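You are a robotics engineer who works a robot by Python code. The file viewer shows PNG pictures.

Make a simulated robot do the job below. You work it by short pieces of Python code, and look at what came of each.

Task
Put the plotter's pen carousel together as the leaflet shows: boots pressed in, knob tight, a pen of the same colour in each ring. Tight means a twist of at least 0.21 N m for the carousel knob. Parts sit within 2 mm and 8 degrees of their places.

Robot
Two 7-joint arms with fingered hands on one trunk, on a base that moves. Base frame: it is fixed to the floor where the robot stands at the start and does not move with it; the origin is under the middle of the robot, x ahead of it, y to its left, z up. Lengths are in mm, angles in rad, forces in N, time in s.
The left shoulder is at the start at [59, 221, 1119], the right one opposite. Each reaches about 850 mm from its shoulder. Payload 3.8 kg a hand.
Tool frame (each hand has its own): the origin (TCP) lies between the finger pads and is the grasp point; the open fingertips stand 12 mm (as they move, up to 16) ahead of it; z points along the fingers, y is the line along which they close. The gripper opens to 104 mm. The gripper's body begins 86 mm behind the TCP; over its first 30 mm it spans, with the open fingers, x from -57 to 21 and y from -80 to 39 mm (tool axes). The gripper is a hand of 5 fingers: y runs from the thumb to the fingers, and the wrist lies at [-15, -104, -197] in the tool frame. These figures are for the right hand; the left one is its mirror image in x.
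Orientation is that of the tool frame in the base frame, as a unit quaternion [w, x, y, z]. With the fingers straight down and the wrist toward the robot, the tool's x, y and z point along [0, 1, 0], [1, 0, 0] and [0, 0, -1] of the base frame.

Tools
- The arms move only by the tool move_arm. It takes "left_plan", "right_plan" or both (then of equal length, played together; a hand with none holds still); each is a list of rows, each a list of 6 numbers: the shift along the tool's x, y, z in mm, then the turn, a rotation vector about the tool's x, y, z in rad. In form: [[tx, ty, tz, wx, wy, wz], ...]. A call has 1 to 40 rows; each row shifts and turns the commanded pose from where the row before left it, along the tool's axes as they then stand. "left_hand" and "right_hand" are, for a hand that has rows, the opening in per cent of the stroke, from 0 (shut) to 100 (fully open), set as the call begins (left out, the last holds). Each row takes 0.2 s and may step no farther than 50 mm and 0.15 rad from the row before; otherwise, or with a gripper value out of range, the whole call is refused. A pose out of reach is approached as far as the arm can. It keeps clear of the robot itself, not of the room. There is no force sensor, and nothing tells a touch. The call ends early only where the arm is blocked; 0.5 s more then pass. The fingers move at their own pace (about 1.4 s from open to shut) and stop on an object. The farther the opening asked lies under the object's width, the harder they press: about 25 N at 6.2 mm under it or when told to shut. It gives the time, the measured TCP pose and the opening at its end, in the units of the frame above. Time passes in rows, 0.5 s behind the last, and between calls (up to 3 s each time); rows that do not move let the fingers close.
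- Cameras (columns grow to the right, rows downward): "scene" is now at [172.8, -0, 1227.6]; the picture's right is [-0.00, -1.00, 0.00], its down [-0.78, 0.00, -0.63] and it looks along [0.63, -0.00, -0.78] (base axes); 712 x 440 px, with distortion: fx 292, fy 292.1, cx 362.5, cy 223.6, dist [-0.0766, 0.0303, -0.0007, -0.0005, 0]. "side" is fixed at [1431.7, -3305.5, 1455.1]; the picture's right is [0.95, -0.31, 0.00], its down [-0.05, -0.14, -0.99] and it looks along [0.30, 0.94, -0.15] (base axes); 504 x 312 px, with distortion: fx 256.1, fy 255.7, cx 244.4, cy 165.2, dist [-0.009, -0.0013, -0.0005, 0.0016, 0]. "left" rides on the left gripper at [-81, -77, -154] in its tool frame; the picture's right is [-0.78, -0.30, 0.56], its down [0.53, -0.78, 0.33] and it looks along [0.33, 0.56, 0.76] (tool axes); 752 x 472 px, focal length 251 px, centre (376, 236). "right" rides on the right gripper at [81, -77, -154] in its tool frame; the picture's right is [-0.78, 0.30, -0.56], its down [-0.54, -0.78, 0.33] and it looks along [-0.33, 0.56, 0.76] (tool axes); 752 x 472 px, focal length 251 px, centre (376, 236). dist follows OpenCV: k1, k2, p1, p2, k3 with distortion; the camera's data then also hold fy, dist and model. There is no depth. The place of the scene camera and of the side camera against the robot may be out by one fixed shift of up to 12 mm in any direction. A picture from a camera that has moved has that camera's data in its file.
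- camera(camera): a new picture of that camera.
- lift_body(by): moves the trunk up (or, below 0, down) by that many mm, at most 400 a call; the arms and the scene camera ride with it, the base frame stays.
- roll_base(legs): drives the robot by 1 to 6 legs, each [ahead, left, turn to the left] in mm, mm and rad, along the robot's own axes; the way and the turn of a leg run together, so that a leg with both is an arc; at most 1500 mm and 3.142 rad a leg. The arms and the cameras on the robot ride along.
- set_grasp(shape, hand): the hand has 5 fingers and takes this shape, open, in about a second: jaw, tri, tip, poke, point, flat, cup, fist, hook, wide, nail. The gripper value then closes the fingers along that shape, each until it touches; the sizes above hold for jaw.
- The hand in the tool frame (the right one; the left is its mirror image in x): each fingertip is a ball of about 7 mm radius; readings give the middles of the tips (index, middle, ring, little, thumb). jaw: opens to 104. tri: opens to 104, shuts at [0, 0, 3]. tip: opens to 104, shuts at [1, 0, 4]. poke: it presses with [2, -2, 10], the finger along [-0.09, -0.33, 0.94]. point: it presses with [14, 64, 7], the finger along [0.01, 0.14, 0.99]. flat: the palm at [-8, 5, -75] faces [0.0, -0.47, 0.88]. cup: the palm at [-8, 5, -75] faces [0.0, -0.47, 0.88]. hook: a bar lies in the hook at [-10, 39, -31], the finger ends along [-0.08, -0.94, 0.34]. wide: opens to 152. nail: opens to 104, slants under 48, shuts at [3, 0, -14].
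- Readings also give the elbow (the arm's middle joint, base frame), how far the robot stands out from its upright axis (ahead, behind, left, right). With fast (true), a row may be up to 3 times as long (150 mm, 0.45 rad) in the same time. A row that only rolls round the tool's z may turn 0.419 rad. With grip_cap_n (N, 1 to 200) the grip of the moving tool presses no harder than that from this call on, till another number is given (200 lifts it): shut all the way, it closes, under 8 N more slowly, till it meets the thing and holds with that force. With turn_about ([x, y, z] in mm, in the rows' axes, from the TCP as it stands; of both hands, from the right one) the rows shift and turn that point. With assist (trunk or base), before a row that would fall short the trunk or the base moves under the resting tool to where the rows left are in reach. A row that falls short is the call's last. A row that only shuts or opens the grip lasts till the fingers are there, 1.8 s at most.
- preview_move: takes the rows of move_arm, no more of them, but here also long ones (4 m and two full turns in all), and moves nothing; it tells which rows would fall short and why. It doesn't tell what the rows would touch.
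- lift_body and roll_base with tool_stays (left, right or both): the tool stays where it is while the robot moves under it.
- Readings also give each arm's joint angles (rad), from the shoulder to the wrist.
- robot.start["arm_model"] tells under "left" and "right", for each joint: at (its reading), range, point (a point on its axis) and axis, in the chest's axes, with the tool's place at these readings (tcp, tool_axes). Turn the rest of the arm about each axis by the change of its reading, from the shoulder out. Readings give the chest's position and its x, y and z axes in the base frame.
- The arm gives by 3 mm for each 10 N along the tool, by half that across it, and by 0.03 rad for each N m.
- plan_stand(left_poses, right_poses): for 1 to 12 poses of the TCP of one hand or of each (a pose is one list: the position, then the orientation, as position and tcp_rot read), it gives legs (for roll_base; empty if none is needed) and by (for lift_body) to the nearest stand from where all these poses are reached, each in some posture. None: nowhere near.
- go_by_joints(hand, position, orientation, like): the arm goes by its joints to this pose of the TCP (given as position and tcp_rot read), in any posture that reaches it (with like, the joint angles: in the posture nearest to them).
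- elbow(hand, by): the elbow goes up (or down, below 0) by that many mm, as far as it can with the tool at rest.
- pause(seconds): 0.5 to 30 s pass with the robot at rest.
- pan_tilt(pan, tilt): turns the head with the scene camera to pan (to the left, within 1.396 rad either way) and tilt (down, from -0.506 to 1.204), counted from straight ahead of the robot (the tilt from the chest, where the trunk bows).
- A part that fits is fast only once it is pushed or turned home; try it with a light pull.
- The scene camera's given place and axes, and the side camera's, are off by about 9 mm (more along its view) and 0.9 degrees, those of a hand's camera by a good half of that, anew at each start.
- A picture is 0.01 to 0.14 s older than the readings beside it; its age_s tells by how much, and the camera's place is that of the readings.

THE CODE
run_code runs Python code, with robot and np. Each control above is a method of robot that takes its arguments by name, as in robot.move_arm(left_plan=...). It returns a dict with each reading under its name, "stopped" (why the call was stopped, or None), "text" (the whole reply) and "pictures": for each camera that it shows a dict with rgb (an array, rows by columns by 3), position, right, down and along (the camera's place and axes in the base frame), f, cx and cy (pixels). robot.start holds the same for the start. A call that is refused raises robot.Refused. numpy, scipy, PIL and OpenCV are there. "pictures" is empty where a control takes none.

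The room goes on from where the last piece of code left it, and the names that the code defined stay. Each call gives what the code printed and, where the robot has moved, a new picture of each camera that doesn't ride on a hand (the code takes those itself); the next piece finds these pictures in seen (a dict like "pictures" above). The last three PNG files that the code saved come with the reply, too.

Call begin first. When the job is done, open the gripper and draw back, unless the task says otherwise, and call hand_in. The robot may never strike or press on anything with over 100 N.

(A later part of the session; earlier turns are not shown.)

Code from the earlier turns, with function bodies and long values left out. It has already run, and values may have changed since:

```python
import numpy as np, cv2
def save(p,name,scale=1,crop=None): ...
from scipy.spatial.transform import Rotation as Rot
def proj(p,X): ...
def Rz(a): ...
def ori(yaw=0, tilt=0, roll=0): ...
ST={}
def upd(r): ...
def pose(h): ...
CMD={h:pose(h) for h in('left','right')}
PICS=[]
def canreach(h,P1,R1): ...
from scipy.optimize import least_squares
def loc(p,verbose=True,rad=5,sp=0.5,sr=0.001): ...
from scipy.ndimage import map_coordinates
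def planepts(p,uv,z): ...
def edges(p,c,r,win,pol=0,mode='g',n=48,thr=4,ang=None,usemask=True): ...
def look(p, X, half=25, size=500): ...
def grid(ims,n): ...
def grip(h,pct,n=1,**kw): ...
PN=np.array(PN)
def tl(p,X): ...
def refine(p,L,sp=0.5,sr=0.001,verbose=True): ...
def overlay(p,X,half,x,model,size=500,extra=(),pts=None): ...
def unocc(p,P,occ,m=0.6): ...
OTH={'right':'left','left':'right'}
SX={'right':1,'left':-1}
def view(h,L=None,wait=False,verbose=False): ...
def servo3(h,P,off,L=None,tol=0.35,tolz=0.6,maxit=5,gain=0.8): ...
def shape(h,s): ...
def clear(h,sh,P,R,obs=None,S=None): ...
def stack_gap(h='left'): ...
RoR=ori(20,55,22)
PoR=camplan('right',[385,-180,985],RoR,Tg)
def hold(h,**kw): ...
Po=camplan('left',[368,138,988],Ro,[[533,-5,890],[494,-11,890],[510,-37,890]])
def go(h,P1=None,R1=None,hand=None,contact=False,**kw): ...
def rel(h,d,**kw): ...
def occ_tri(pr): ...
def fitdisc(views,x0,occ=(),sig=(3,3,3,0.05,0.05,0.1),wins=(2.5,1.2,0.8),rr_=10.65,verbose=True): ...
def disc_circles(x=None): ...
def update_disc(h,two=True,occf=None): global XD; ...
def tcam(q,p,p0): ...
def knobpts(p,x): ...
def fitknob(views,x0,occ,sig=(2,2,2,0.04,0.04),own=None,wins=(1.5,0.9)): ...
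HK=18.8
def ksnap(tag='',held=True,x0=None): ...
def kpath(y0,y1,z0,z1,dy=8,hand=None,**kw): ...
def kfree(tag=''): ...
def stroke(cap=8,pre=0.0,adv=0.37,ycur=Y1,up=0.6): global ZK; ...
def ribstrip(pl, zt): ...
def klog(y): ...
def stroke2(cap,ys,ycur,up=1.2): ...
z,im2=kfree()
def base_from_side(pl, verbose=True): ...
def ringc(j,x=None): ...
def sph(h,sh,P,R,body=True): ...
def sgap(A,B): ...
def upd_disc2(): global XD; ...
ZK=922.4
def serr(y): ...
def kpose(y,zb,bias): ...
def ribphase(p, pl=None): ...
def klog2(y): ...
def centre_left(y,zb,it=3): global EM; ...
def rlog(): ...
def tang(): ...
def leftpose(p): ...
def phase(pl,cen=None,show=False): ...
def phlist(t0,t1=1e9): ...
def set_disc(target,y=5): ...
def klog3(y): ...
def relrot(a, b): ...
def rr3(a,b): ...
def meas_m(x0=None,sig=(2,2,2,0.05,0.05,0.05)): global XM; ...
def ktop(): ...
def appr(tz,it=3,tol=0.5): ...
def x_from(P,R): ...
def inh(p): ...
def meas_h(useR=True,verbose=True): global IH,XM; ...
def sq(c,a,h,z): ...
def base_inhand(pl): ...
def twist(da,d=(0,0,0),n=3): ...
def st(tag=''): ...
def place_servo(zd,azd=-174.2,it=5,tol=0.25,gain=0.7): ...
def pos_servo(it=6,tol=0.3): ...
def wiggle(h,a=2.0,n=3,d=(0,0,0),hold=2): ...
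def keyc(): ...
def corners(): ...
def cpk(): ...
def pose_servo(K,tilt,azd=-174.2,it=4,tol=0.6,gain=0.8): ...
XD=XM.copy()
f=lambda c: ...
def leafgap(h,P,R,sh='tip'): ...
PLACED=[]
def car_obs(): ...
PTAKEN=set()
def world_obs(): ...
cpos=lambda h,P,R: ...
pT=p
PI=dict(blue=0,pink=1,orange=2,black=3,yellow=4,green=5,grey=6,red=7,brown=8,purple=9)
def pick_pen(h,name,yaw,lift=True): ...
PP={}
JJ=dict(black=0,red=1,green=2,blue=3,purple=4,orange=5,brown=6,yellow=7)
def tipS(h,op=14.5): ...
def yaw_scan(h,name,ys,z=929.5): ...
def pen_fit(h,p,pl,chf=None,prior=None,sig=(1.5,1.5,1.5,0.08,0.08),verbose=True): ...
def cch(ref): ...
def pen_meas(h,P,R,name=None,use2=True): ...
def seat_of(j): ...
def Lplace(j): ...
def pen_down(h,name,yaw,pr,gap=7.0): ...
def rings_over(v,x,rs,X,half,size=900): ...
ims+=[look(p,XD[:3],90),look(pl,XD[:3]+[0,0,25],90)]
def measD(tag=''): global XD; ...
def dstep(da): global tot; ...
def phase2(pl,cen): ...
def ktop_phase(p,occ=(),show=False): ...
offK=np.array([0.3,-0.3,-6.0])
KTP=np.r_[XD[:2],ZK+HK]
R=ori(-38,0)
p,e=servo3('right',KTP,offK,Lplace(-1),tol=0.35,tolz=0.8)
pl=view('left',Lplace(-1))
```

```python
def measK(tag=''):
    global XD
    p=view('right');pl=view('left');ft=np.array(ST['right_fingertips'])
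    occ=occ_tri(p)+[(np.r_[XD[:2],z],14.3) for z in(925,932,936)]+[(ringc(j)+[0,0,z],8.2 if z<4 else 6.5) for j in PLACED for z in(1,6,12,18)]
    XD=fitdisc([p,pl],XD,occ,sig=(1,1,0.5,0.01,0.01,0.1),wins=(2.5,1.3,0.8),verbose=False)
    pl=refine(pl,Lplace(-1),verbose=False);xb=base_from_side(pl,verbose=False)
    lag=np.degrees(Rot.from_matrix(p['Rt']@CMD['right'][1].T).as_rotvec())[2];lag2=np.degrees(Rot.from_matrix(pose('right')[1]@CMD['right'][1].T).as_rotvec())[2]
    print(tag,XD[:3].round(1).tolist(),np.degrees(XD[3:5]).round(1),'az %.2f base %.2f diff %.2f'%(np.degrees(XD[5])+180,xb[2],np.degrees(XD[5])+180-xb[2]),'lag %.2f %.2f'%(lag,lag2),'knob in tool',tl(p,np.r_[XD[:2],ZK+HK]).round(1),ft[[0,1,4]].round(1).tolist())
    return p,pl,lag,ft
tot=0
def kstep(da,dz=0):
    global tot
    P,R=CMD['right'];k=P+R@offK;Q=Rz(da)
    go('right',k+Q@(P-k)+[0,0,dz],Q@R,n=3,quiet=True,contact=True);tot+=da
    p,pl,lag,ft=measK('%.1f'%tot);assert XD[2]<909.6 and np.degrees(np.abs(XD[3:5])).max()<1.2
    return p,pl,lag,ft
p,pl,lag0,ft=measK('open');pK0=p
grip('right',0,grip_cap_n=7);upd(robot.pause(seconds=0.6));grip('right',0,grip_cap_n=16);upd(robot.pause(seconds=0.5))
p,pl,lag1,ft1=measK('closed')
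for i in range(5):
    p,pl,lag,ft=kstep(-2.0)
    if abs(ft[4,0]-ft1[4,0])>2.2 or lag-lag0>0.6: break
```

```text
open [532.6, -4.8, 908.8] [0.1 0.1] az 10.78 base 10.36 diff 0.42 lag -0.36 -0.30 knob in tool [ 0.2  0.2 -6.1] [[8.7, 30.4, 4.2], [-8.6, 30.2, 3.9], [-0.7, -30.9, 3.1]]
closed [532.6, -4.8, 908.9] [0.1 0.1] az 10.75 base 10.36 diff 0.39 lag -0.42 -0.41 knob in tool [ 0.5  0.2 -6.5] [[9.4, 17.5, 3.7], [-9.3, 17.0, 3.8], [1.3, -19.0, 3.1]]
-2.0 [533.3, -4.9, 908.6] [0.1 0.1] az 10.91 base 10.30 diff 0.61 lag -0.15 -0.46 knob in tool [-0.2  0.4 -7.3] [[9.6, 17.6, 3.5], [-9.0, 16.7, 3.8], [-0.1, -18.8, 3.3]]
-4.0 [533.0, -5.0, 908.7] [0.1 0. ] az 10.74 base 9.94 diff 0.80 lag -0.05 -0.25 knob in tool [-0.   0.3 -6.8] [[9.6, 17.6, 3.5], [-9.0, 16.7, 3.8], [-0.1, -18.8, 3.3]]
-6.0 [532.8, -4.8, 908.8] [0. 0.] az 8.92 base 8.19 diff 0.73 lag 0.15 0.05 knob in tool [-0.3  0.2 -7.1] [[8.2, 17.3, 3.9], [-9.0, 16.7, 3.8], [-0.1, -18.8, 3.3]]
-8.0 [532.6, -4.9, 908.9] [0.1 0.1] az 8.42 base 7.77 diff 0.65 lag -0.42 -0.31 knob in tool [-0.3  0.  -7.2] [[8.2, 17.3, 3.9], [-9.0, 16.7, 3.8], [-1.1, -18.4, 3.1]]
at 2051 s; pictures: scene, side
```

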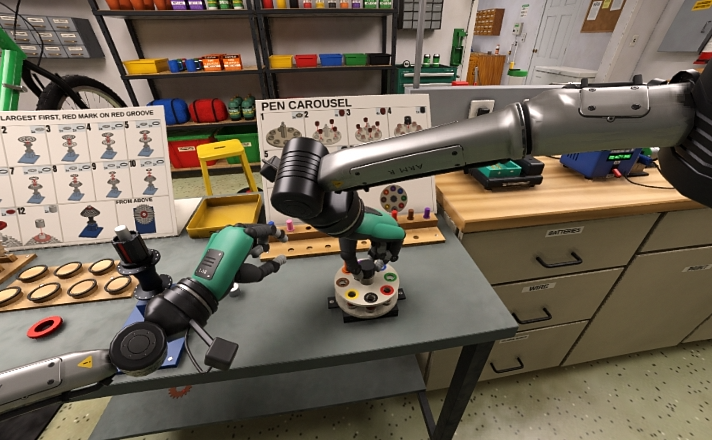

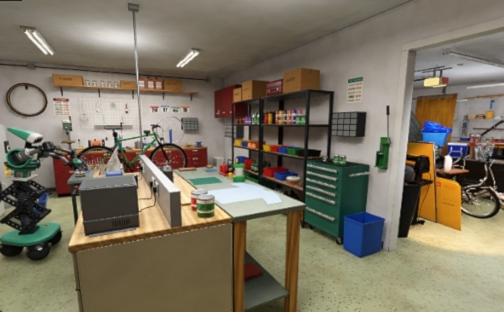

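```python
for i in range(6):
    p,pl,lag,ft=kstep(-2.0)
    if abs(ft[4,0])>2.8 or lag-lag0>0.75: break
save(grid([look(v,KTP-[0,0,12],28,600) for v in(pK0,p)],2),'a.png')
```

```text
-10.0 [532.8, -4.7, 908.8] [0.1 0.2] az 8.37 base 7.88 diff 0.50 lag -0.01 -0.16 knob in tool [-0.6  0.1 -7.5] [[8.2, 17.3, 3.9], [-9.0, 16.7, 3.8], [-1.1, -18.4, 3.1]]
-12.0 [532.5, -4.7, 909.1] [0.1 0.1] az 8.16 base 7.90 diff 0.26 lag 0.21 0.13 knob in tool [-0.4  0.1 -7.2] [[9.0, 16.8, 3.8], [-9.0, 16.7, 3.8], [-1.1, -18.4, 3.1]]
-14.0 [532.6, -4.9, 908.8] [0.1 0. ] az 8.10 base 7.72 diff 0.39 lag 0.19 0.28 knob in tool [-0.6  0.3 -7. ] [[8.9, 16.5, 4.5], [-9.0, 16.7, 3.8], [-1.1, -18.4, 3.1]]
-16.0 [532.6, -4.9, 908.9] [0.1 0. ] az 7.99 base 7.78 diff 0.21 lag 0.01 0.00 knob in tool [-0.2 -0.  -7.4] [[8.9, 16.5, 4.5], [-9.0, 16.7, 3.8], [-1.1, -18.4, 3.1]]
-18.0 [532.7, -4.8, 908.9] [0.2 0.1] az 7.94 base 7.76 diff 0.18 lag 0.08 0.08 knob in tool [-0.3  0.1 -7.4] [[8.9, 16.5, 4.5], [-9.0, 16.7, 3.8], [-1.1, -18.4, 3.1]]
-20.0 [532.6, -4.9, 908.9] [0.1 0.1] az 7.90 base 7.69 diff 0.21 lag 0.03 0.05 knob in tool [-0.5 -0.  -7.3] [[8.9, 15.7, 3.4], [-9.0, 16.7, 3.8], [-1.1, -18.4, 3.1]]
at 2056 s; pictures: scene, side, a.png
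```

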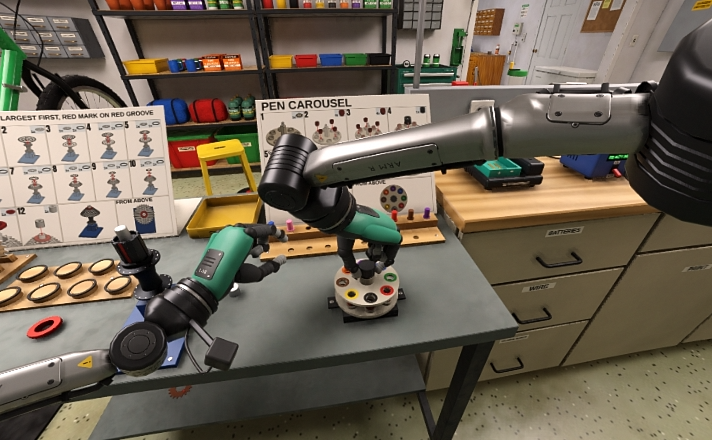

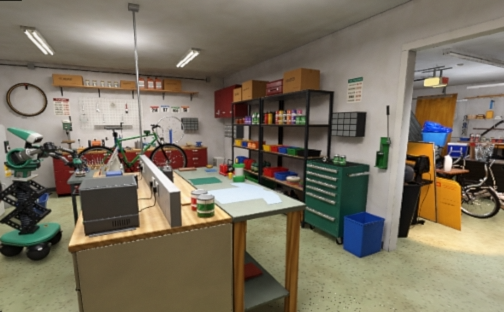

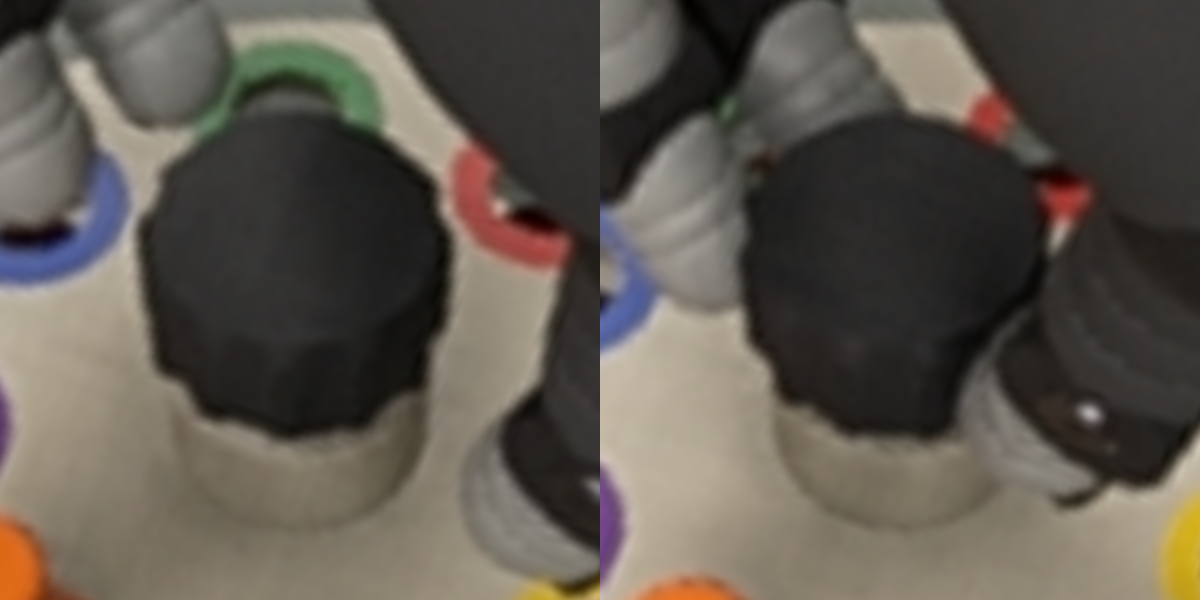

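```python
def kbot_phase(p,zb=927.3,occ=()):
    cen=XD[:2];d=p['position'][:2]-cen;a0=np.degrees(np.arctan2(d[1],d[0]))
    e=edges(p,[*cen,zb],13.6,2.0,pol=1,mode='g',n=110,ang=(a0-55,a0+55),usemask=False,thr=8);P=planepts(p,e,zb)
    ok=unocc(p,P+np.c_[(P[:,:2]-cen)*0.1,0*P[:,0]],[(c,r+1) for c,r in occ]) if len(occ) else np.ones(len(P),bool);P=P[ok,:2]-cen
    t=np.arctan2(P[:,1],P[:,0]);r=np.hypot(*P.T);u=np.angle(np.exp(1j*(t-np.radians(a0))));A=np.c_[np.ones_like(t),u,u*u,np.cos(12*t),np.sin(12*t)]
    s=least_squares(lambda c:A@c-r,[13.6,0,0,0,0],loss='cauchy',f_scale=0.25);c=s.x
    return float(round(np.degrees(np.arctan2(c[4],c[3]))/12%30,1)),float(round(np.hypot(c[3],c[4]),2)),len(t),float(round(c[0],1))
for r in PICS[1835:]:
    if r['cam']=='right':
        q=refine(loc(r,verbose=False),[dict(c=XD[:3].copy(),r=54,pol=-1,mode='g',n=72)],verbose=False)
        try: print(r['id'],round(r['state']['time_s']),r['state']['right_shape'],r['state']['right_opening'],kbot_phase(q,occ=occ_tri(q) if r['state']['right_shape']=='tri' else ()))
        except Exception as ex: print(r['id'],ex)
```

```text
1835 2021 wide 124.0 (29.0, 0.47, 107, 13.7)
1836 2022 wide 124.0 (28.7, 0.46, 110, 13.7)
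1838 2023 wide 124.0 (29.8, 0.28, 109, 14.0)
1839 2024 wide 124.0 (28.9, 0.31, 110, 14.0)
1841 2025 wide 124.0 (27.4, 0.19, 109, 14.1)
1842 2025 wide 124.0 (26.8, 0.17, 110, 13.9)
1844 2027 wide 102.5 (28.0, 0.21, 110, 13.8)
1846 2028 wide 102.6 (29.1, 0.25, 110, 13.5)
1848 2029 wide 99.2 (0.6, 0.21, 110, 13.1)
1850 2030 wide 104.0 (29.9, 0.22, 110, 13.6)
1852 2030 wide 104.0 (0.5, 0.2, 109, 13.2)
1854 2031 wide 104.0 (2.0, 0.22, 110, 13.4)
1856 2032 wide 101.0 (2.5, 0.22, 108, 13.8)
1858 2034 wide 125.5 (2.7, 0.24, 106, 13.6)
1860 2036 wide 125.5 (2.8, 0.58, 106, 13.6)
1862 2041 tri 44.7 (3.1, 0.56, 108, 13.7)
1863 2042 tri 44.7 (2.7, 0.59, 107, 13.6)
1864 2043 tri 44.7 (3.8, 0.46, 110, 13.6)
1865 2044 tri 44.7 (2.7, 0.46, 108, 13.5)
1867 2044 tri 44.7 (2.5, 0.46, 107, 13.6)
1869 2047 tri 19.5 (1.6, 0.42, 68, 13.6)
1871 2048 tri 19.4 (1.0, 0.39, 71, 13.9)
1873 2049 tri 19.3 (3.1, 0.35, 70, 13.7)
1875 2050 tri 20.1 (1.0, 0.41, 70, 13.7)
1877 2051 tri 19.8 (29.8, 0.43, 72, 13.6)
1879 2052 tri 19.9 (29.0, 0.39, 72, 13.7)
1881 2052 tri 20.4 (29.8, 0.45, 71, 13.6)
1883 2053 tri 20.4 (30.0, 0.46, 71, 13.6)
1885 2054 tri 20.2 (28.8, 0.47, 71, 13.7)
1887 2055 tri 20.2 (29.4, 0.43, 71, 13.8)
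1889 2056 tri 20.1 (0.1, 0.42, 71, 13.7)
at 2056 s; pictures: none, as the robot has not moved
```

```python
grip('right',0,grip_cap_n=20);upd(robot.pause(seconds=0.5))
p,pl,lag,ft=measK('cap20')
for i in range(5):
    if abs(ft[4,0])>2.8 or lag-lag0>0.9 or abs(tl(p,np.r_[XD[:2],ZK+HK])[0])>1.8: break
    p,pl,lag,ft=kstep(-1.5);print('     knob',kbot_phase(refine(p,Lplace(-1),verbose=False),occ=occ_tri(p)))
```

```text
cap20 [532.7, -5.0, 908.8] [0.1 0. ] az 7.89 base 7.57 diff 0.32 lag 0.13 0.05 knob in tool [-0.7 -0.4 -7.6] [[8.5, 15.8, 3.2], [-10.6, 16.2, 2.6], [-0.3, -19.0, 3.2]]
-21.5 [533.0, -4.8, 908.8] [0.1 0.2] az 7.93 base 7.69 diff 0.25 lag 0.26 0.35 knob in tool [-1.1  0.1 -7.7] [[8.5, 15.8, 3.2], [-10.6, 16.2, 2.6], [-0.3, -19.0, 3.2]]
     knob (27.6, 0.49, 67, 14.0)
-23.0 [533.0, -4.9, 908.7] [0.  0.2] az 7.86 base 7.33 diff 0.53 lag 0.62 0.55 knob in tool [-0.9 -0.  -8.3] [[8.5, 15.8, 3.2], [-10.6, 16.2, 2.6], [-0.3, -19.0, 3.2]]
     knob (27.3, 0.48, 66, 14.2)
at 2059 s; pictures: scene, side
```

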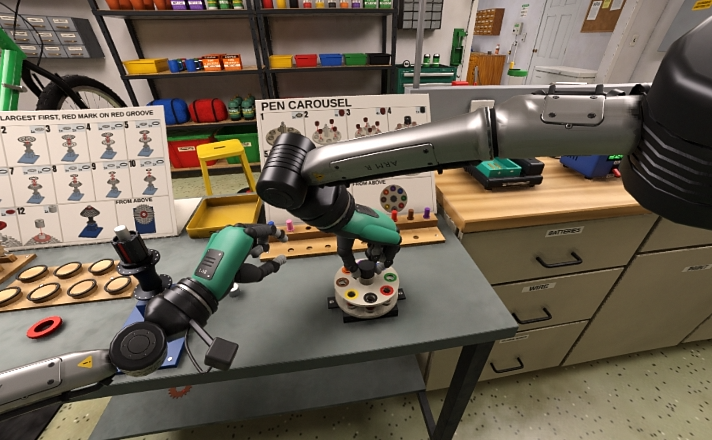

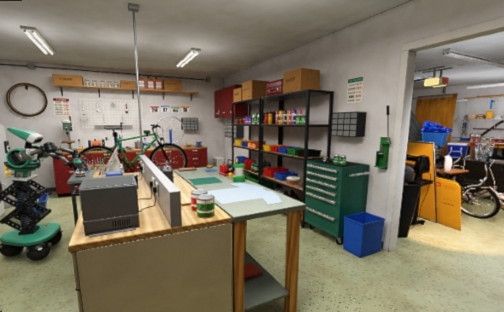

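```python
pa=p;Ra=pose('right')[1]
grip('right',40);upd(robot.pause(seconds=0.6))
p,pl,lag,ft=measK('released');print('spring-back by readings',np.degrees(Rot.from_matrix(pose('right')[1]@Ra.T).as_rotvec()).round(2),'by camera',np.degrees(Rot.from_matrix(p['Rt']@pa['Rt'].T).as_rotvec()).round(2),(p['Pt']-pa['Pt']).round(2))
print(kbot_phase(refine(p,Lplace(-1),verbose=False),occ=occ_tri(p)))
hold('right',grip_cap_n=200);rel('right',[0,0,30],n=5,quiet=True)
p,pl,lag,ft=measK('up');print(kbot_phase(refine(p,Lplace(-1),verbose=False),occ=occ_tri(p)))
c=ringc(5);x=np.r_[c[:2],XD[2]+22.5,0,0]
PEN=[[(5.6,0),(5.8,-20.4)],[(8,-20.4),(8,-22.5)],[(2.9,-34.2),(2.9,-40.6),(0.6,-45.6)]]
save(grid([overlay(v,c+[0,0,10],20,x,PEN[:2],600) for v in(refine(p,Lplace(-1),verbose=False),pl)],2),'a.png')
```

```text
released [533.3, -5.1, 908.4] [0.1 0.3] az 8.48 base 7.99 diff 0.49 lag -0.40 -0.40 knob in tool [-0.   0.2 -7.4] [[8.8, 27.3, 3.8], [-8.7, 27.9, 3.6], [0.4, -28.9, 2.8]]
spring-back by readings [-0.28  0.17 -0.95] by camera [ 0.02  0.1  -1.02] [-0.69 -0.41  0.82]
(29.0, 0.47, 110, 14.3)
up [532.5, -4.8, 908.9] [0.1 0.1] az 8.30 base 8.03 diff 0.27 lag -0.36 -0.29 knob in tool [-0.  -0.8 23.1] [[8.8, 27.3, 3.8], [-8.7, 27.9, 3.6], [0.4, -28.9, 2.8]]
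(28.2, 0.52, 110, 13.7)
at 2063 s; pictures: scene, side, a.png
```

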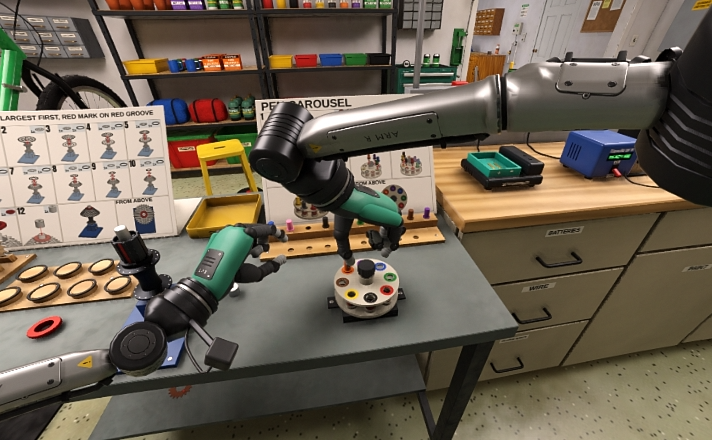

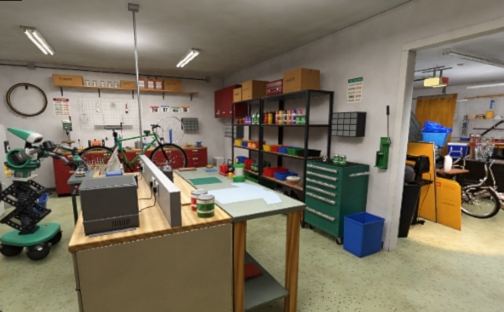

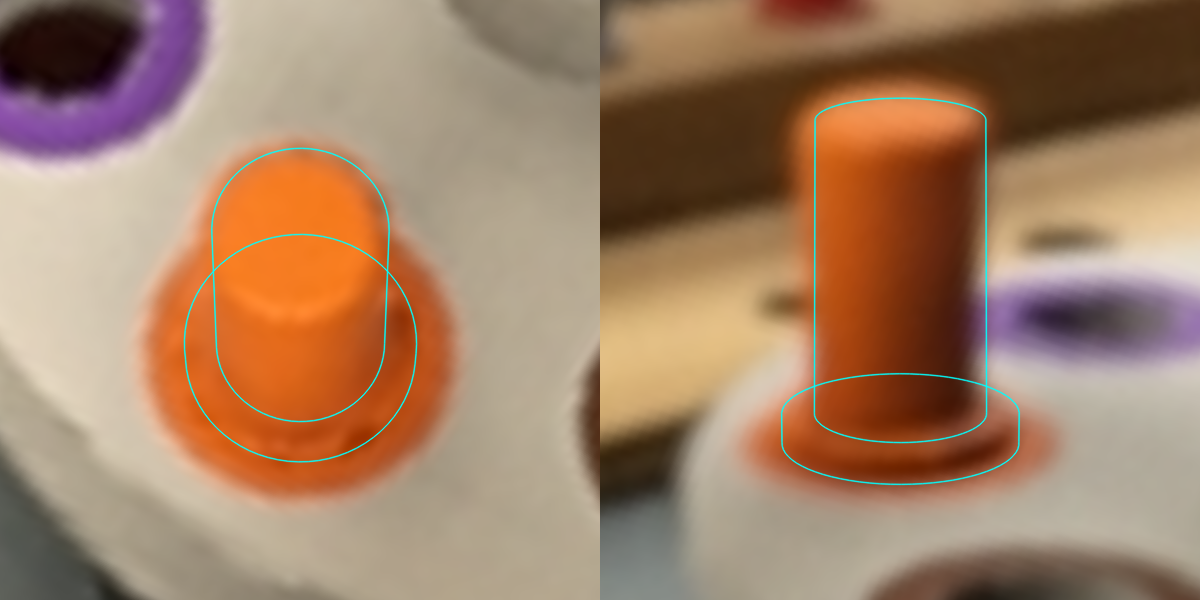

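```python
BAZ=8.03;XD[2]=908.6;XD[3:5]=0;XD[:2]=[532.8,-4.8]
print(yaw_scan('right','purple',range(-90,40,10),z=936))
c=ringc(JJ['purple'])
for y in(-80,-70,-60,-50): print(y,canreach('right',np.r_[c[:2],936],ori(y,0)))
def pick_pen(h,name,yaw,zg=909.6):
    i=PI[name];R=ori(yaw,0);b=np.r_[PN[i,:2],0];off=np.array([0.4*SX[h],-0.9 if h=='right' else -0.3,0])
    if CMD[h][0][2]<985: rel(h,[0,0,990-CMD[h][0][2]],quiet=True)
    hold(h,grip_cap_n=200);shape(h,'tip')
    go(h,b+[-12,0,990],R,hand=27,quiet=True)
    assert canreach(h,b+[0,0,zg],R)
    go(h,b+[0,0,930],R,step=20,hand=27,quiet=True)
    p,e=servo3(h,b+[0,0,928],off,None,tol=0.7,tolz=1.5)
    xp=np.r_[b[:2],911.5,0,0];ims=[overlay(p,b+[0,0,902],22,xp,PEN[:2],400)]
    u=proj(p,[xp[:3]])[0].round().astype(int);col=p['rgb'][u[1]-1:u[1]+2,u[0]-1:u[0]+2].reshape(-1,3).mean(0);print('  colour',col.round())
    rel(h,[0,0,zg-927]+e,n=4,quiet=True)
    p,e=servo3(h,b+[0,0,zg],off,None,tol=0.4,tolz=0.6)
    ims.append(overlay(p,b+[0,0,902],22,xp,PEN[:2],400))
    grip(h,0,grip_cap_n=5);upd(robot.pause(seconds=0.5))
    ft=ST[h+'_fingertips'];print('  closed',ST[h+'_opening'],ft[0],ft[4])
    p1=view(h);ims.append(overlay(p1,b+[0,0,902],22,xp,PEN[:2],400))
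    assert 7<ST[h+'_opening']<13
    PTAKEN.add(i);PP[h]=(tl(p1,xp[:3]),p1['Rt'].T@[0,0,1]);print('  top in tool',PP[h][0].round(2))
    for k in range(3):
        rel(h,[0,0,11],n=3,quiet=True);p2=view(h);e=b[:2]-(p2['Pt']+p2['Rt']@PP[h][0])[:2]
        if k<2 and np.abs(e).max()>0.8: rel(h,[*(0.7*e),0],n=1,quiet=True)
    rel(h,[-6,0,45],quiet=True);p2=view(h);ims.append(look(p2,p2['Pt']-[0,0,18],32,400))
    return ims
ims=pick_pen('right','purple',-30)
save(grid(ims,4),'a.png')
```

```text
[(-90, 6.1), (-80, 4.2), (-70, 2.9), (-60, 2.4), (-50, 2.7), (-40, 3.9), (-30, 4.5), (-20, 1.6), (-10, -0.7), (0, -2.1), (10, -2.5), (20, -1.7), (30, 0.0)]
-80 True
-70 True
-60 True
-50 True
  servo it 1 e [0.52, 0.33, -0.45]
  colour [109.  58. 137.]
  servo it 1 e [-0.08, -0.05, -0.01]
  closed 5.3 [0.7, 10.5, 4.0] [-0.8, -12.6, 2.5]
Traceback (most recent call last):
  File "code268", line 28, in <module>
    ims=pick_pen('right','purple',-30)
  File "code268", line 21, in pick_pen
    assert 7<ST[h+'_opening']<13
           ^^^^^^^^^^^^^^^^^^^^^
AssertionError
at 2073 s; pictures: scene, side
```

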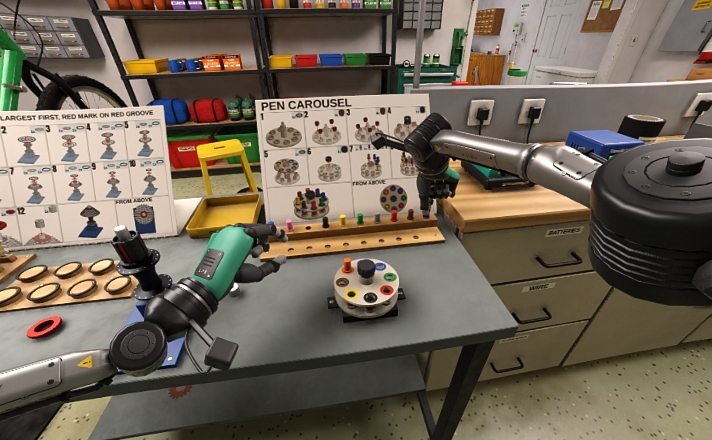

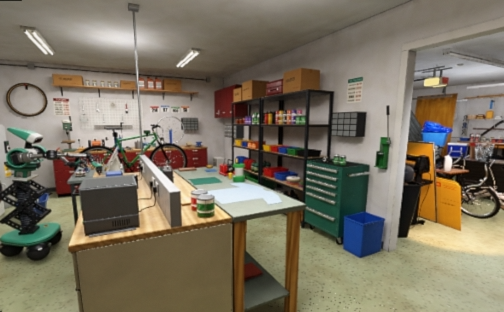

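```python
def pen_lift(h,name,p1):
    i=PI[name];b=np.r_[PN[i,:2],0];xp=np.r_[b[:2],911.5,0,0]
    PTAKEN.add(i);PP[h]=(tl(p1,xp[:3]),p1['Rt'].T@[0,0,1]);print('  top in tool',PP[h][0].round(2))
    for k in range(3):
        rel(h,[0,0,11],n=3,quiet=True);p2=view(h);e=b[:2]-(p2['Pt']+p2['Rt']@PP[h][0])[:2]
        if k<2 and np.abs(e).max()>0.8: rel(h,[*(0.7*e),0],n=1,quiet=True)
    rel(h,[-6,0,45],quiet=True);p2=view(h);return look(p2,p2['Pt']-[0,0,18],32,400)
def pick_pen(h,name,yaw,zg=909.6):
    i=PI[name];R=ori(yaw,0);b=np.r_[PN[i,:2],0];off=np.array([0.4*SX[h],-0.9 if h=='right' else -0.8,0])
    if CMD[h][0][2]<985: rel(h,[0,0,990-CMD[h][0][2]],quiet=True)
    hold(h,grip_cap_n=200);shape(h,'tip')
    go(h,b+[-12,0,990],R,hand=27,quiet=True)
    assert canreach(h,b+[0,0,zg],R)
    go(h,b+[0,0,930],R,step=20,hand=27,quiet=True)
    p,e=servo3(h,b+[0,0,928],off,None,tol=0.7,tolz=1.5)
    xp=np.r_[b[:2],911.5,0,0];ims=[overlay(p,b+[0,0,902],22,xp,PEN[:2],400)]
    u=proj(p,[xp[:3]])[0].round().astype(int);col=p['rgb'][u[1]-1:u[1]+2,u[0]-1:u[0]+2].reshape(-1,3).mean(0);print('  colour',col.round())
    rel(h,[0,0,zg-927]+e,n=4,quiet=True)
    p,e=servo3(h,b+[0,0,zg],off,None,tol=0.4,tolz=0.6)
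    ims.append(overlay(p,b+[0,0,902],22,xp,PEN[:2],400))
    grip(h,0,grip_cap_n=5);upd(robot.pause(seconds=0.5))
    ft=ST[h+'_fingertips'];print('  closed',ST[h+'_opening'],ft[0],ft[4])
    p1=view(h);ims.append(overlay(p1,b+[0,0,902],22,xp,PEN[:2],400));save(grid(ims,3),'a.png')
    assert 20.5<ft[0][1]-ft[4][1]<27 and abs(ft[0][0]-ft[4][0])<5
    return ims+[pen_lift(h,name,p1)]
p1=view('right');b=PN[9];save(overlay(p1,[*b[:2],902],22,np.r_[b[:2],911.5,0,0],PEN[:2],600),'a.png');print(ST['right_opening'],ST['right_fingertips'])
```

```text
5.3 [[0.7, 10.5, 4.0], [-7.7, -3.2, -55.8], [-25.1, -5.9, -63.4], [-35.9, -5.9, -69.3], [-0.8, -12.6, 2.5]]
at 2073 s; pictures: a.png
```

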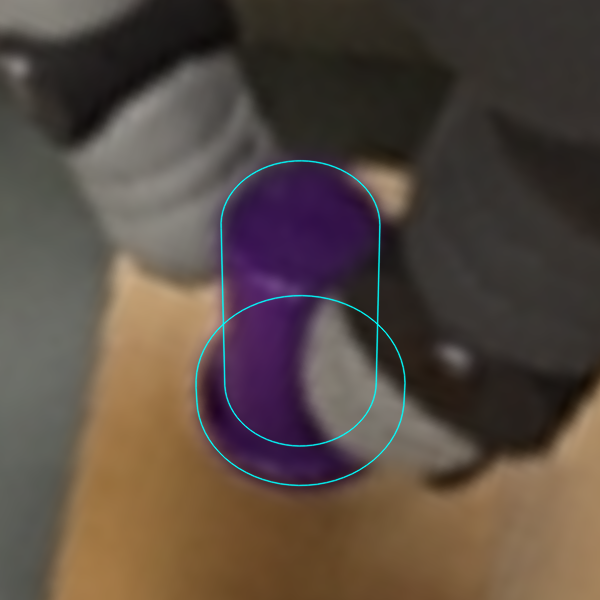

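```python
im=pen_lift('right','purple',p1)
pr,ims=pen_meas('right',[590,-90,960],ori(-35,0))
save(grid(ims,2),'a.png')
```

```text
top in tool [-0.04 -0.9  -1.9 ]
  pen top [ 0.71 -1.3  -2.99] axis [1.9 2.5] world tilt [3.  0.3] n [61, 81]
at 2080 s; pictures: scene, side, a.png
```

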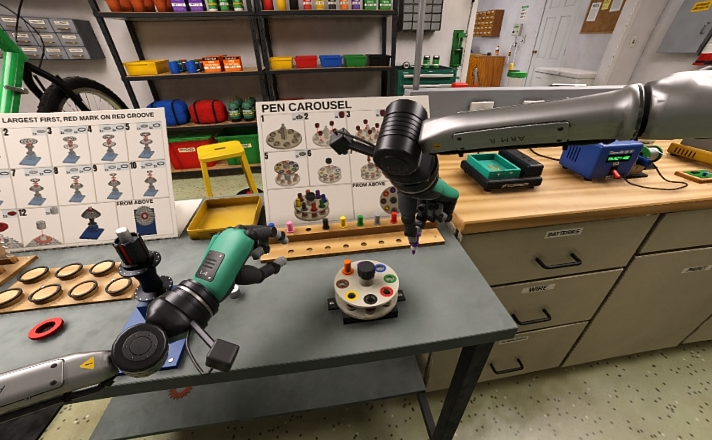

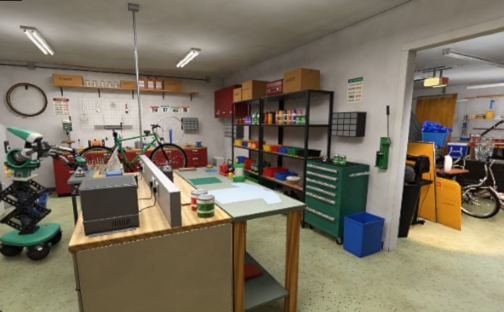

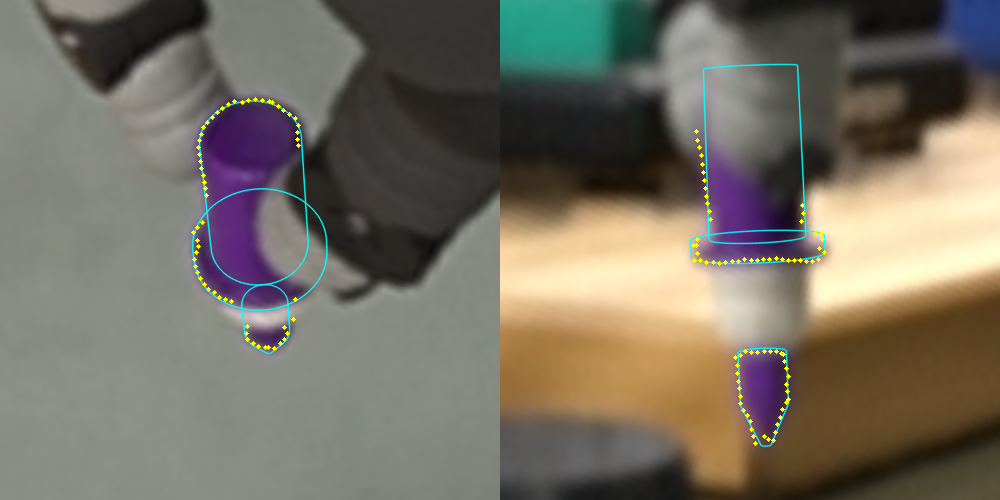

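```python
LP=22.7
def pen_down(h,name,yaw,pr,gap=7.0):
    j=JJ[name];c=ringc(j);s=seat_of(j);t=0.6*c[:2]+0.4*s[:2];off=pr[0]-33*pr[1]
    R=ori(yaw,0);aw=R@pr[1];v=np.cross(aw,[0,0,1]);R=Rot.from_rotvec(v).as_matrix()@R
    zt=lambda g:XD[2]+g+LP-33
    print('  room',clear(h,'tip',np.r_[t,zt(gap)]-R@off,R,[o for o in car_obs() if o[2]<50],tipS(h,15.5)))
    go(h,np.r_[CMD[h][0][:2],1005],quiet=True);go(h,np.r_[t,972]-R@off,R,quiet=True,step=25)
    go(h,np.r_[t,zt(29)]-R@off,quiet=True,step=15)
    p,e=servo3(h,np.r_[t,zt(28)],off,Lplace(j),tol=0.7,tolz=1.5)
    rel(h,e+[0,0,-14],n=4,quiet=True)
    p,e=servo3(h,np.r_[t,zt(13.5)],off,Lplace(j),tol=0.5,tolz=1.0)
    rel(h,e*0.7+[0,0,gap-13.5],n=3,quiet=True)
    p=view(h,Lplace(j));e=np.r_[t,zt(gap)]-(p['Pt']+p['Rt']@off);print('  final e',e.round(2))
    if np.abs(e[:2]).max()>0.9 or e[2]<-1.5:
        p,e=servo3(h,np.r_[t,zt(gap)],off,Lplace(j),tol=0.7,tolz=1.2,maxit=2,gain=0.7)
    pl=view(OTH[h],Lplace(j))
    return p,pl,e
def pen_release(h,name):
    j=JJ[name];grip(h,18);upd(robot.pause(seconds=0.6));rel(h,[0,0,24],n=5,quiet=True);PLACED.append(j)
    p=view(h,Lplace(j));pl=view(OTH[h],Lplace(j));c=ringc(j);x=np.r_[c[:2],XD[2]+LP,0,0]
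    return [overlay(v,c+[0,0,10],22,x,PEN[:2],500) for v in(p,pl)]
def place_pen(h,name,yaw,pr,gap=7.0):
    p,pl,e=pen_down(h,name,yaw,pr,gap);c=ringc(JJ[name]);ims=[look(p,c+[0,0,10],26),look(pl,c+[0,0,10],26)];save(grid(ims,2),'a.png')
    assert np.abs(e[:2]).max()<1.1 and abs(e[2])<2
    ims+=pen_release(h,name);save(grid(ims,2),'a.png')
place_pen('right','purple',-35,pr)
```

```text
room 4.7
  servo it 1 e [-0.31, 0.54, -1.12]
  servo it 0 e [-0.4, 0.06, 0.08]
  final e [-0.23  0.05 -0.65]
at 2090 s; pictures: scene, side, a.png
```

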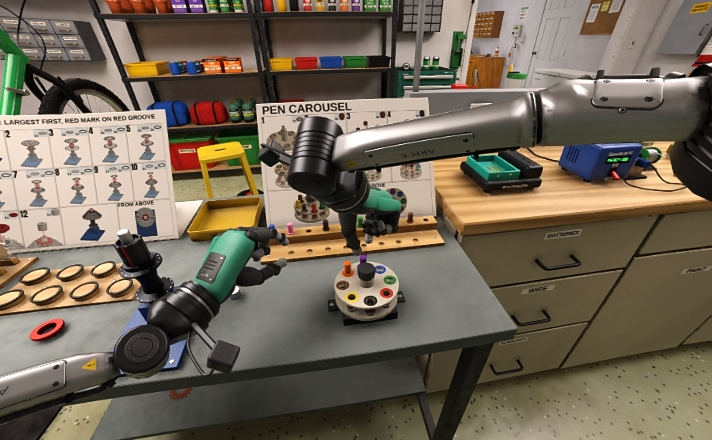

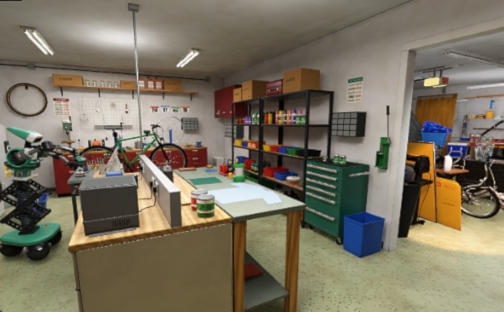

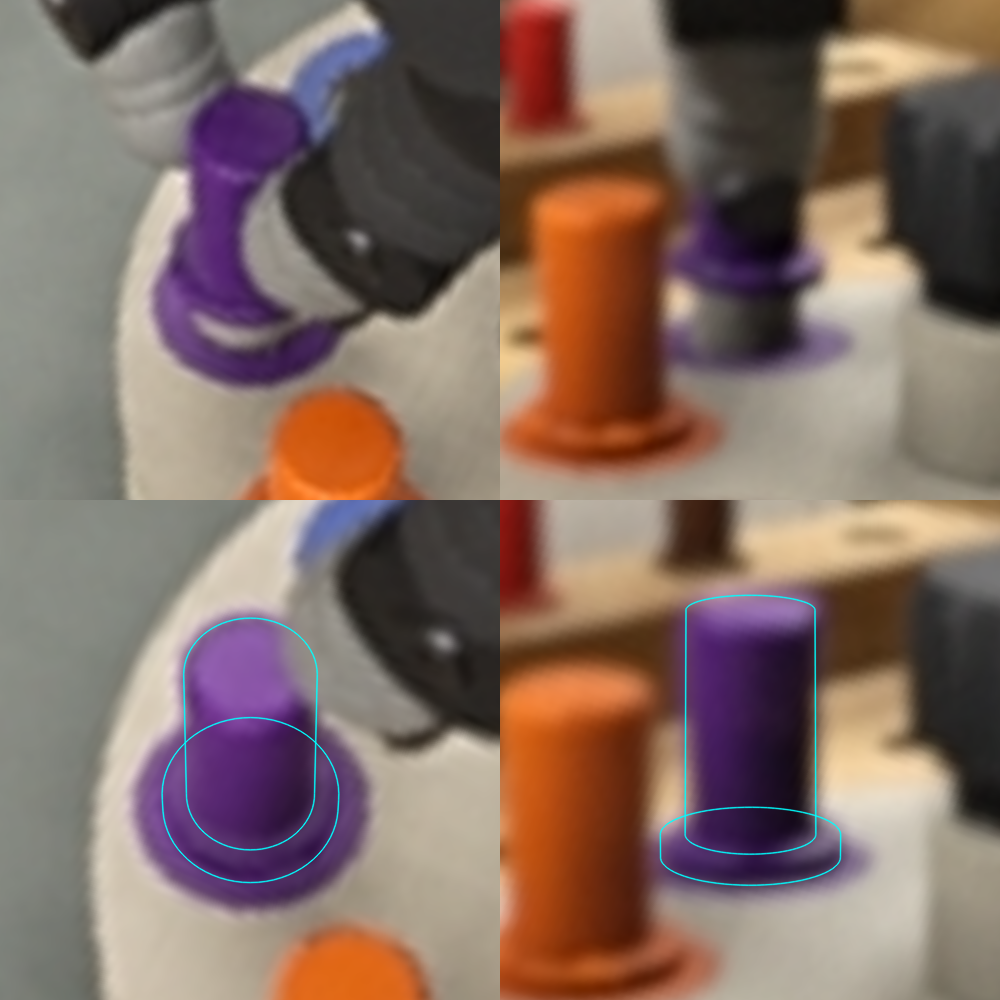

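```python
def right_to_observer():
    if CMD['right'][0][2]<1020: rel('right',[0,0,1030-CMD['right'][0][2]],quiet=True)
    go('right',[560,-150,1060],ori(10,25,8),quiet=True)
    assert canreach('right',PoR+[0,0,70],RoR)
    go('right',PoR+[0,0,70],RoR,quiet=True);go('right',PoR,RoR,step=25,quiet=True);print('right observer',ST['right_elbow'])
def left_to_worker():
    CMD['left']=(pose('left')[0],CMD['left'][1])
    rel('left',[-10,10,110],quiet=True);g=stack_gap();upd(robot.elbow(hand='left',by=120));CMD['left']=(pose('left')[0],CMD['left'][1])
    go('left',[570,120,1060],ori(10,0),quiet=True,rstep=0.1);print('left worker',g,stack_gap(),ST['left_elbow'])
def right_to_worker():
    CMD['right']=(pose('right')[0],CMD['right'][1])
    rel('right',[-10,-20,90],quiet=True);upd(robot.elbow(hand='right',by=120));CMD['right']=(pose('right')[0],CMD['right'][1])
    go('right',[560,-110,1040],ori(-30,0),quiet=True,rstep=0.1);print('right worker',ST['right_elbow'])
right_to_observer();left_to_worker()
print(yaw_scan('left','blue',range(-60,91,10),z=935.5))
ims=pick_pen('left','blue',45)
save(grid(ims,4),'a.png');print(stack_gap())
```

```text
right observer [129.0, -457.5, 956.5]
left worker 164 279 [255.9, 369.6, 1279.2]
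[(-60, 0.3), (-50, -1.7), (-40, -2.6), (-30, -2.4), (-20, -1.1), (-10, 1.1), (0, 3.9), (10, 7.2), (20, 10.6), (30, 10.5), (40, 7.7), (50, 5.2), (60, 3.1), (70, 1.8), (80, 1.3), (90, 1.9)]
  servo it 1 e [0.42, -0.39, -0.77]
  colour [ 64.  85. 155.]
  servo it 2 e [0.26, -0.22, -0.51]
  closed 7.3 [-0.3, 9.0, 3.8] [0.4, -14.1, 3.1]
  top in tool [-0.75 -0.65 -1.6 ]
201
at 2116 s; pictures: scene, side, a.png
```

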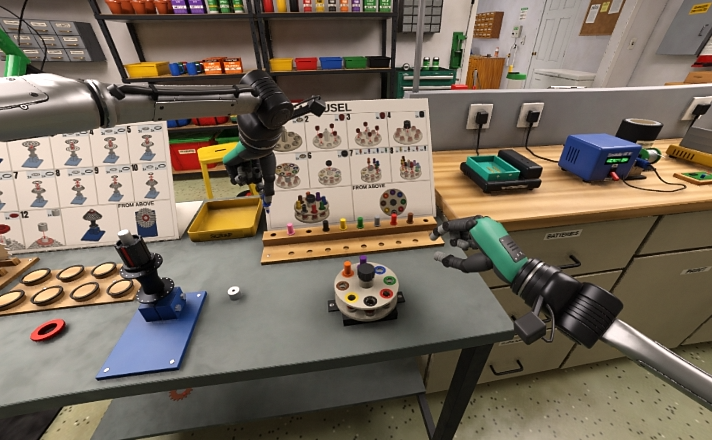

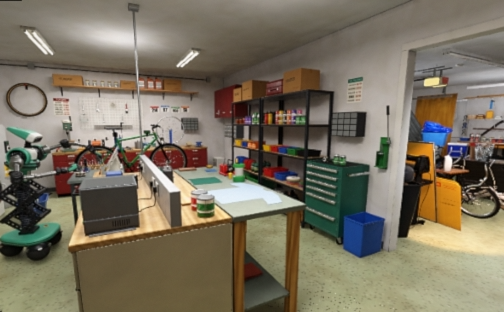

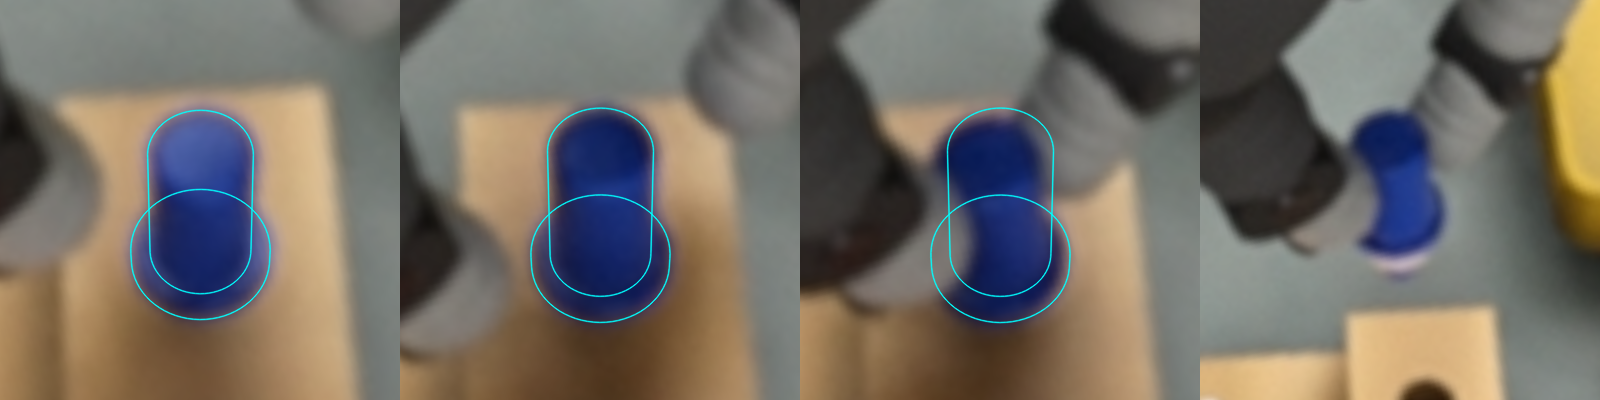

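```python
def hands_gap(h,P,R):
    A=sph(h,'tip',np.array(P,float),R);o=OTH[h];B=sph(o,'tip',*pose(o))
    return round((np.linalg.norm(A[:,None,:3]-B[None,:,:3],axis=2)-A[:,None,3]-B[None,:,3]).min(),1)
c=ringc(JJ['blue']);print(hands_gap('left',np.r_[c[:2],935],ori(25,0)))
pr,ims=pen_meas('left',[520,85,965],ori(25,0))
save(grid(ims,2),'a.png')
```

```text
34.2
  pen top [-1.77 -2.97 -2.88] axis [-1.4 -2.3] world tilt [-1.2 -2.7] n [59, 111]
at 2120 s; pictures: scene, side, a.png
```

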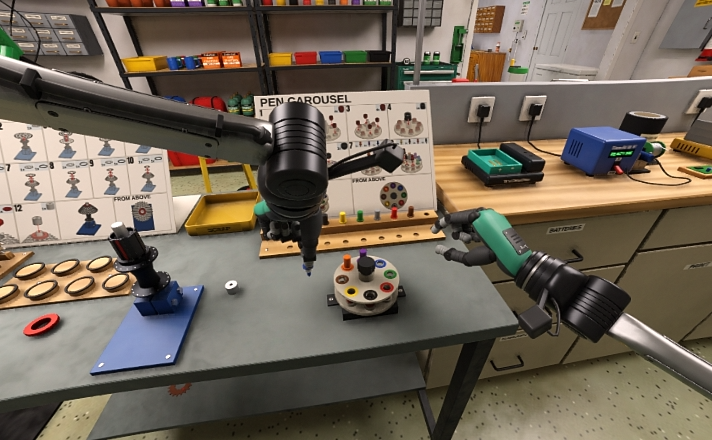

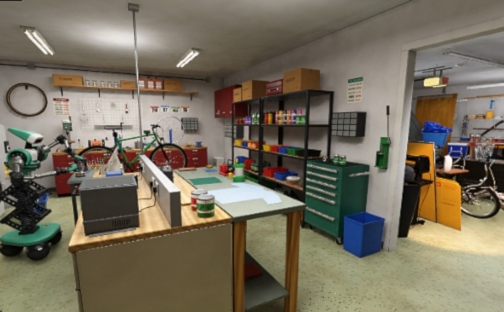

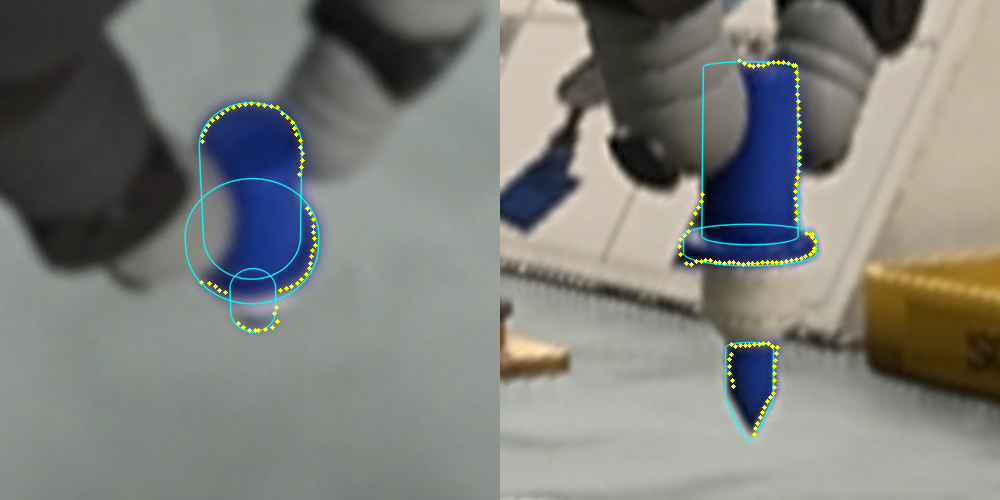

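```python
place_pen('left','blue',25,pr)
```

```text
room 10.0
  servo it 2 e [0.43, -0.33, 0.14]
  servo it 3 e [-0.41, 0.45, -0.04]
  final e [-0.21  0.53 -0.43]
at 2132 s; pictures: scene, side, a.png
```

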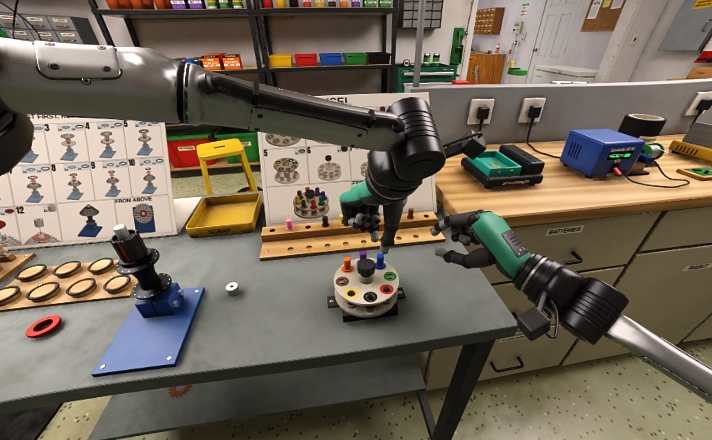

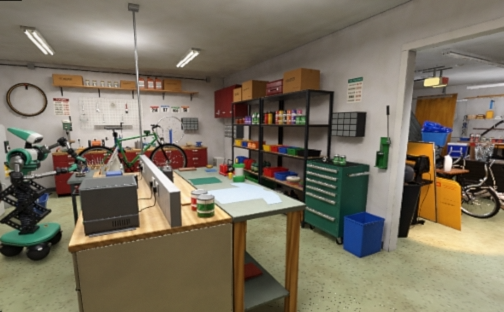

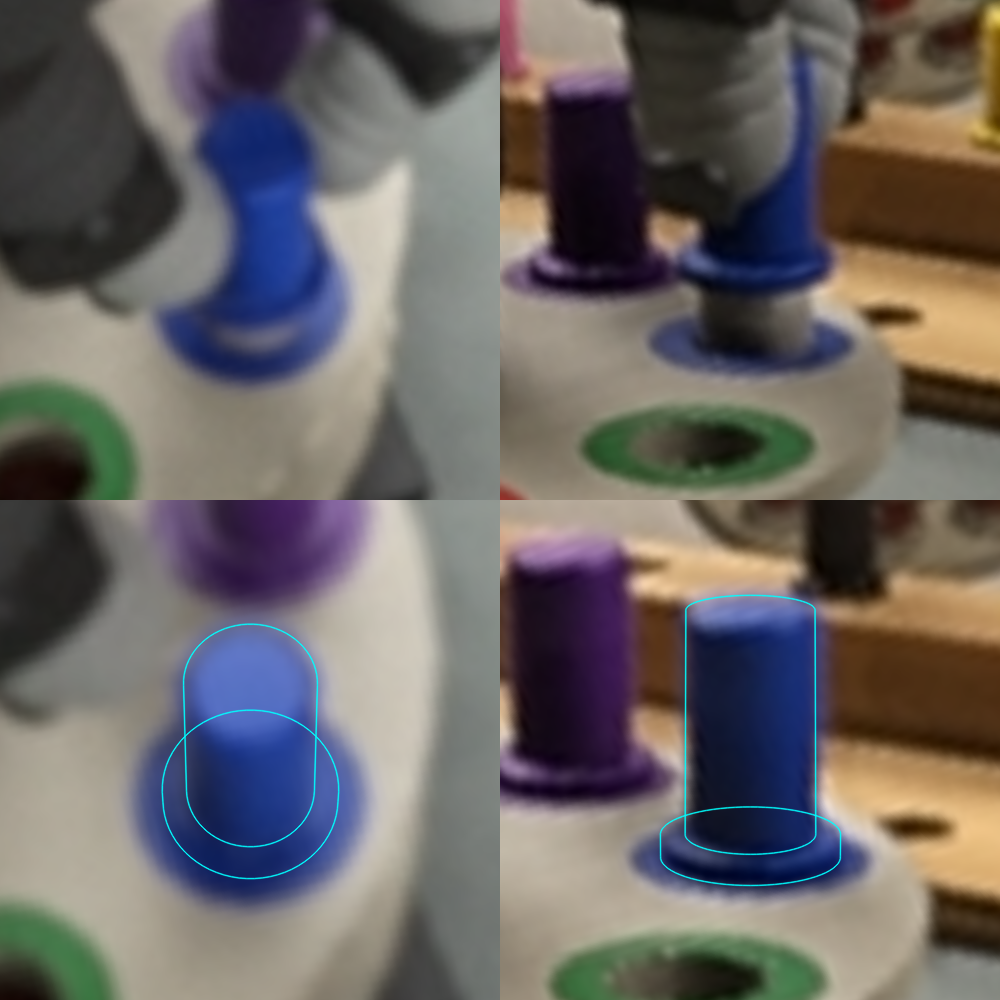

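```python
sc=yaw_scan('left','green',range(-60,91,10),z=935.5);print(sc)
c=ringc(JJ['green']);print([(y,hands_gap('left',np.r_[c[:2],935],ori(y,0))) for y in(-30,-20,-10,0)],hands_gap('left',np.r_[PN[5,:2],910],ori(40,0)))
ims=pick_pen('left','green',40)
pr,im2=pen_meas('left',[530,90,965],ori(-15,0))
save(grid(ims,4),'a.png');save(grid(im2,2),'b.png')
```

```text
[(-60, -0.1), (-50, 2.4), (-40, 5.5), (-30, 8.9), (-20, 12.0), (-10, 9.1), (0, 6.4), (10, 4.1), (20, 2.3), (30, 1.4), (40, 1.5), (50, 2.6), (60, 4.4), (70, 1.8), (80, -1.2), (90, -2.8)]
[(-30, np.float64(48.1)), (-20, np.float64(52.5)), (-10, np.float64(57.5)), (0, np.float64(63.1))] 94.7
!! off after move left [-13.3  -2.2  -0.2] time_s: 2133.9
left_position: [707.7, 4.3, 989.8]
left_tcp_rot: [0.0, 0.434, 0.901, 0.001]
left_opening: 28.8
left_shape: tip
left_fingertips: [[0.4, 19.4, 4.1], [7.9, -3.2, -47.2], [25.5, -7.5, -55.3], [35.9, -8.0, -62.3], [-0.8, -22.0, 2.8]]
left_joint angles: [1.941, -0.304, -1.943, 0.295, 1.419,
Traceback (most recent call last):
  File "code275", line 3, in <module>
    ims=pick_pen('left','green',40)
  File "code269", line 13, in pick_pen
    go(h,b+[-12,0,990],R,hand=27,quiet=True)
    ~~^^^^^^^^^^^^^^^^^^^^^^^^^^^^^^^^^^^^^^
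  File "code75", line 14, in go
    print('!! off after move',h,(P-CMD[h][0]).round(1),r['text'][:300]);raise RuntimeError('off')
                                                                        ^^^^^^^^^^^^^^^^^^^^^^^^^
RuntimeError: off
at 2134 s; pictures: scene, side
```

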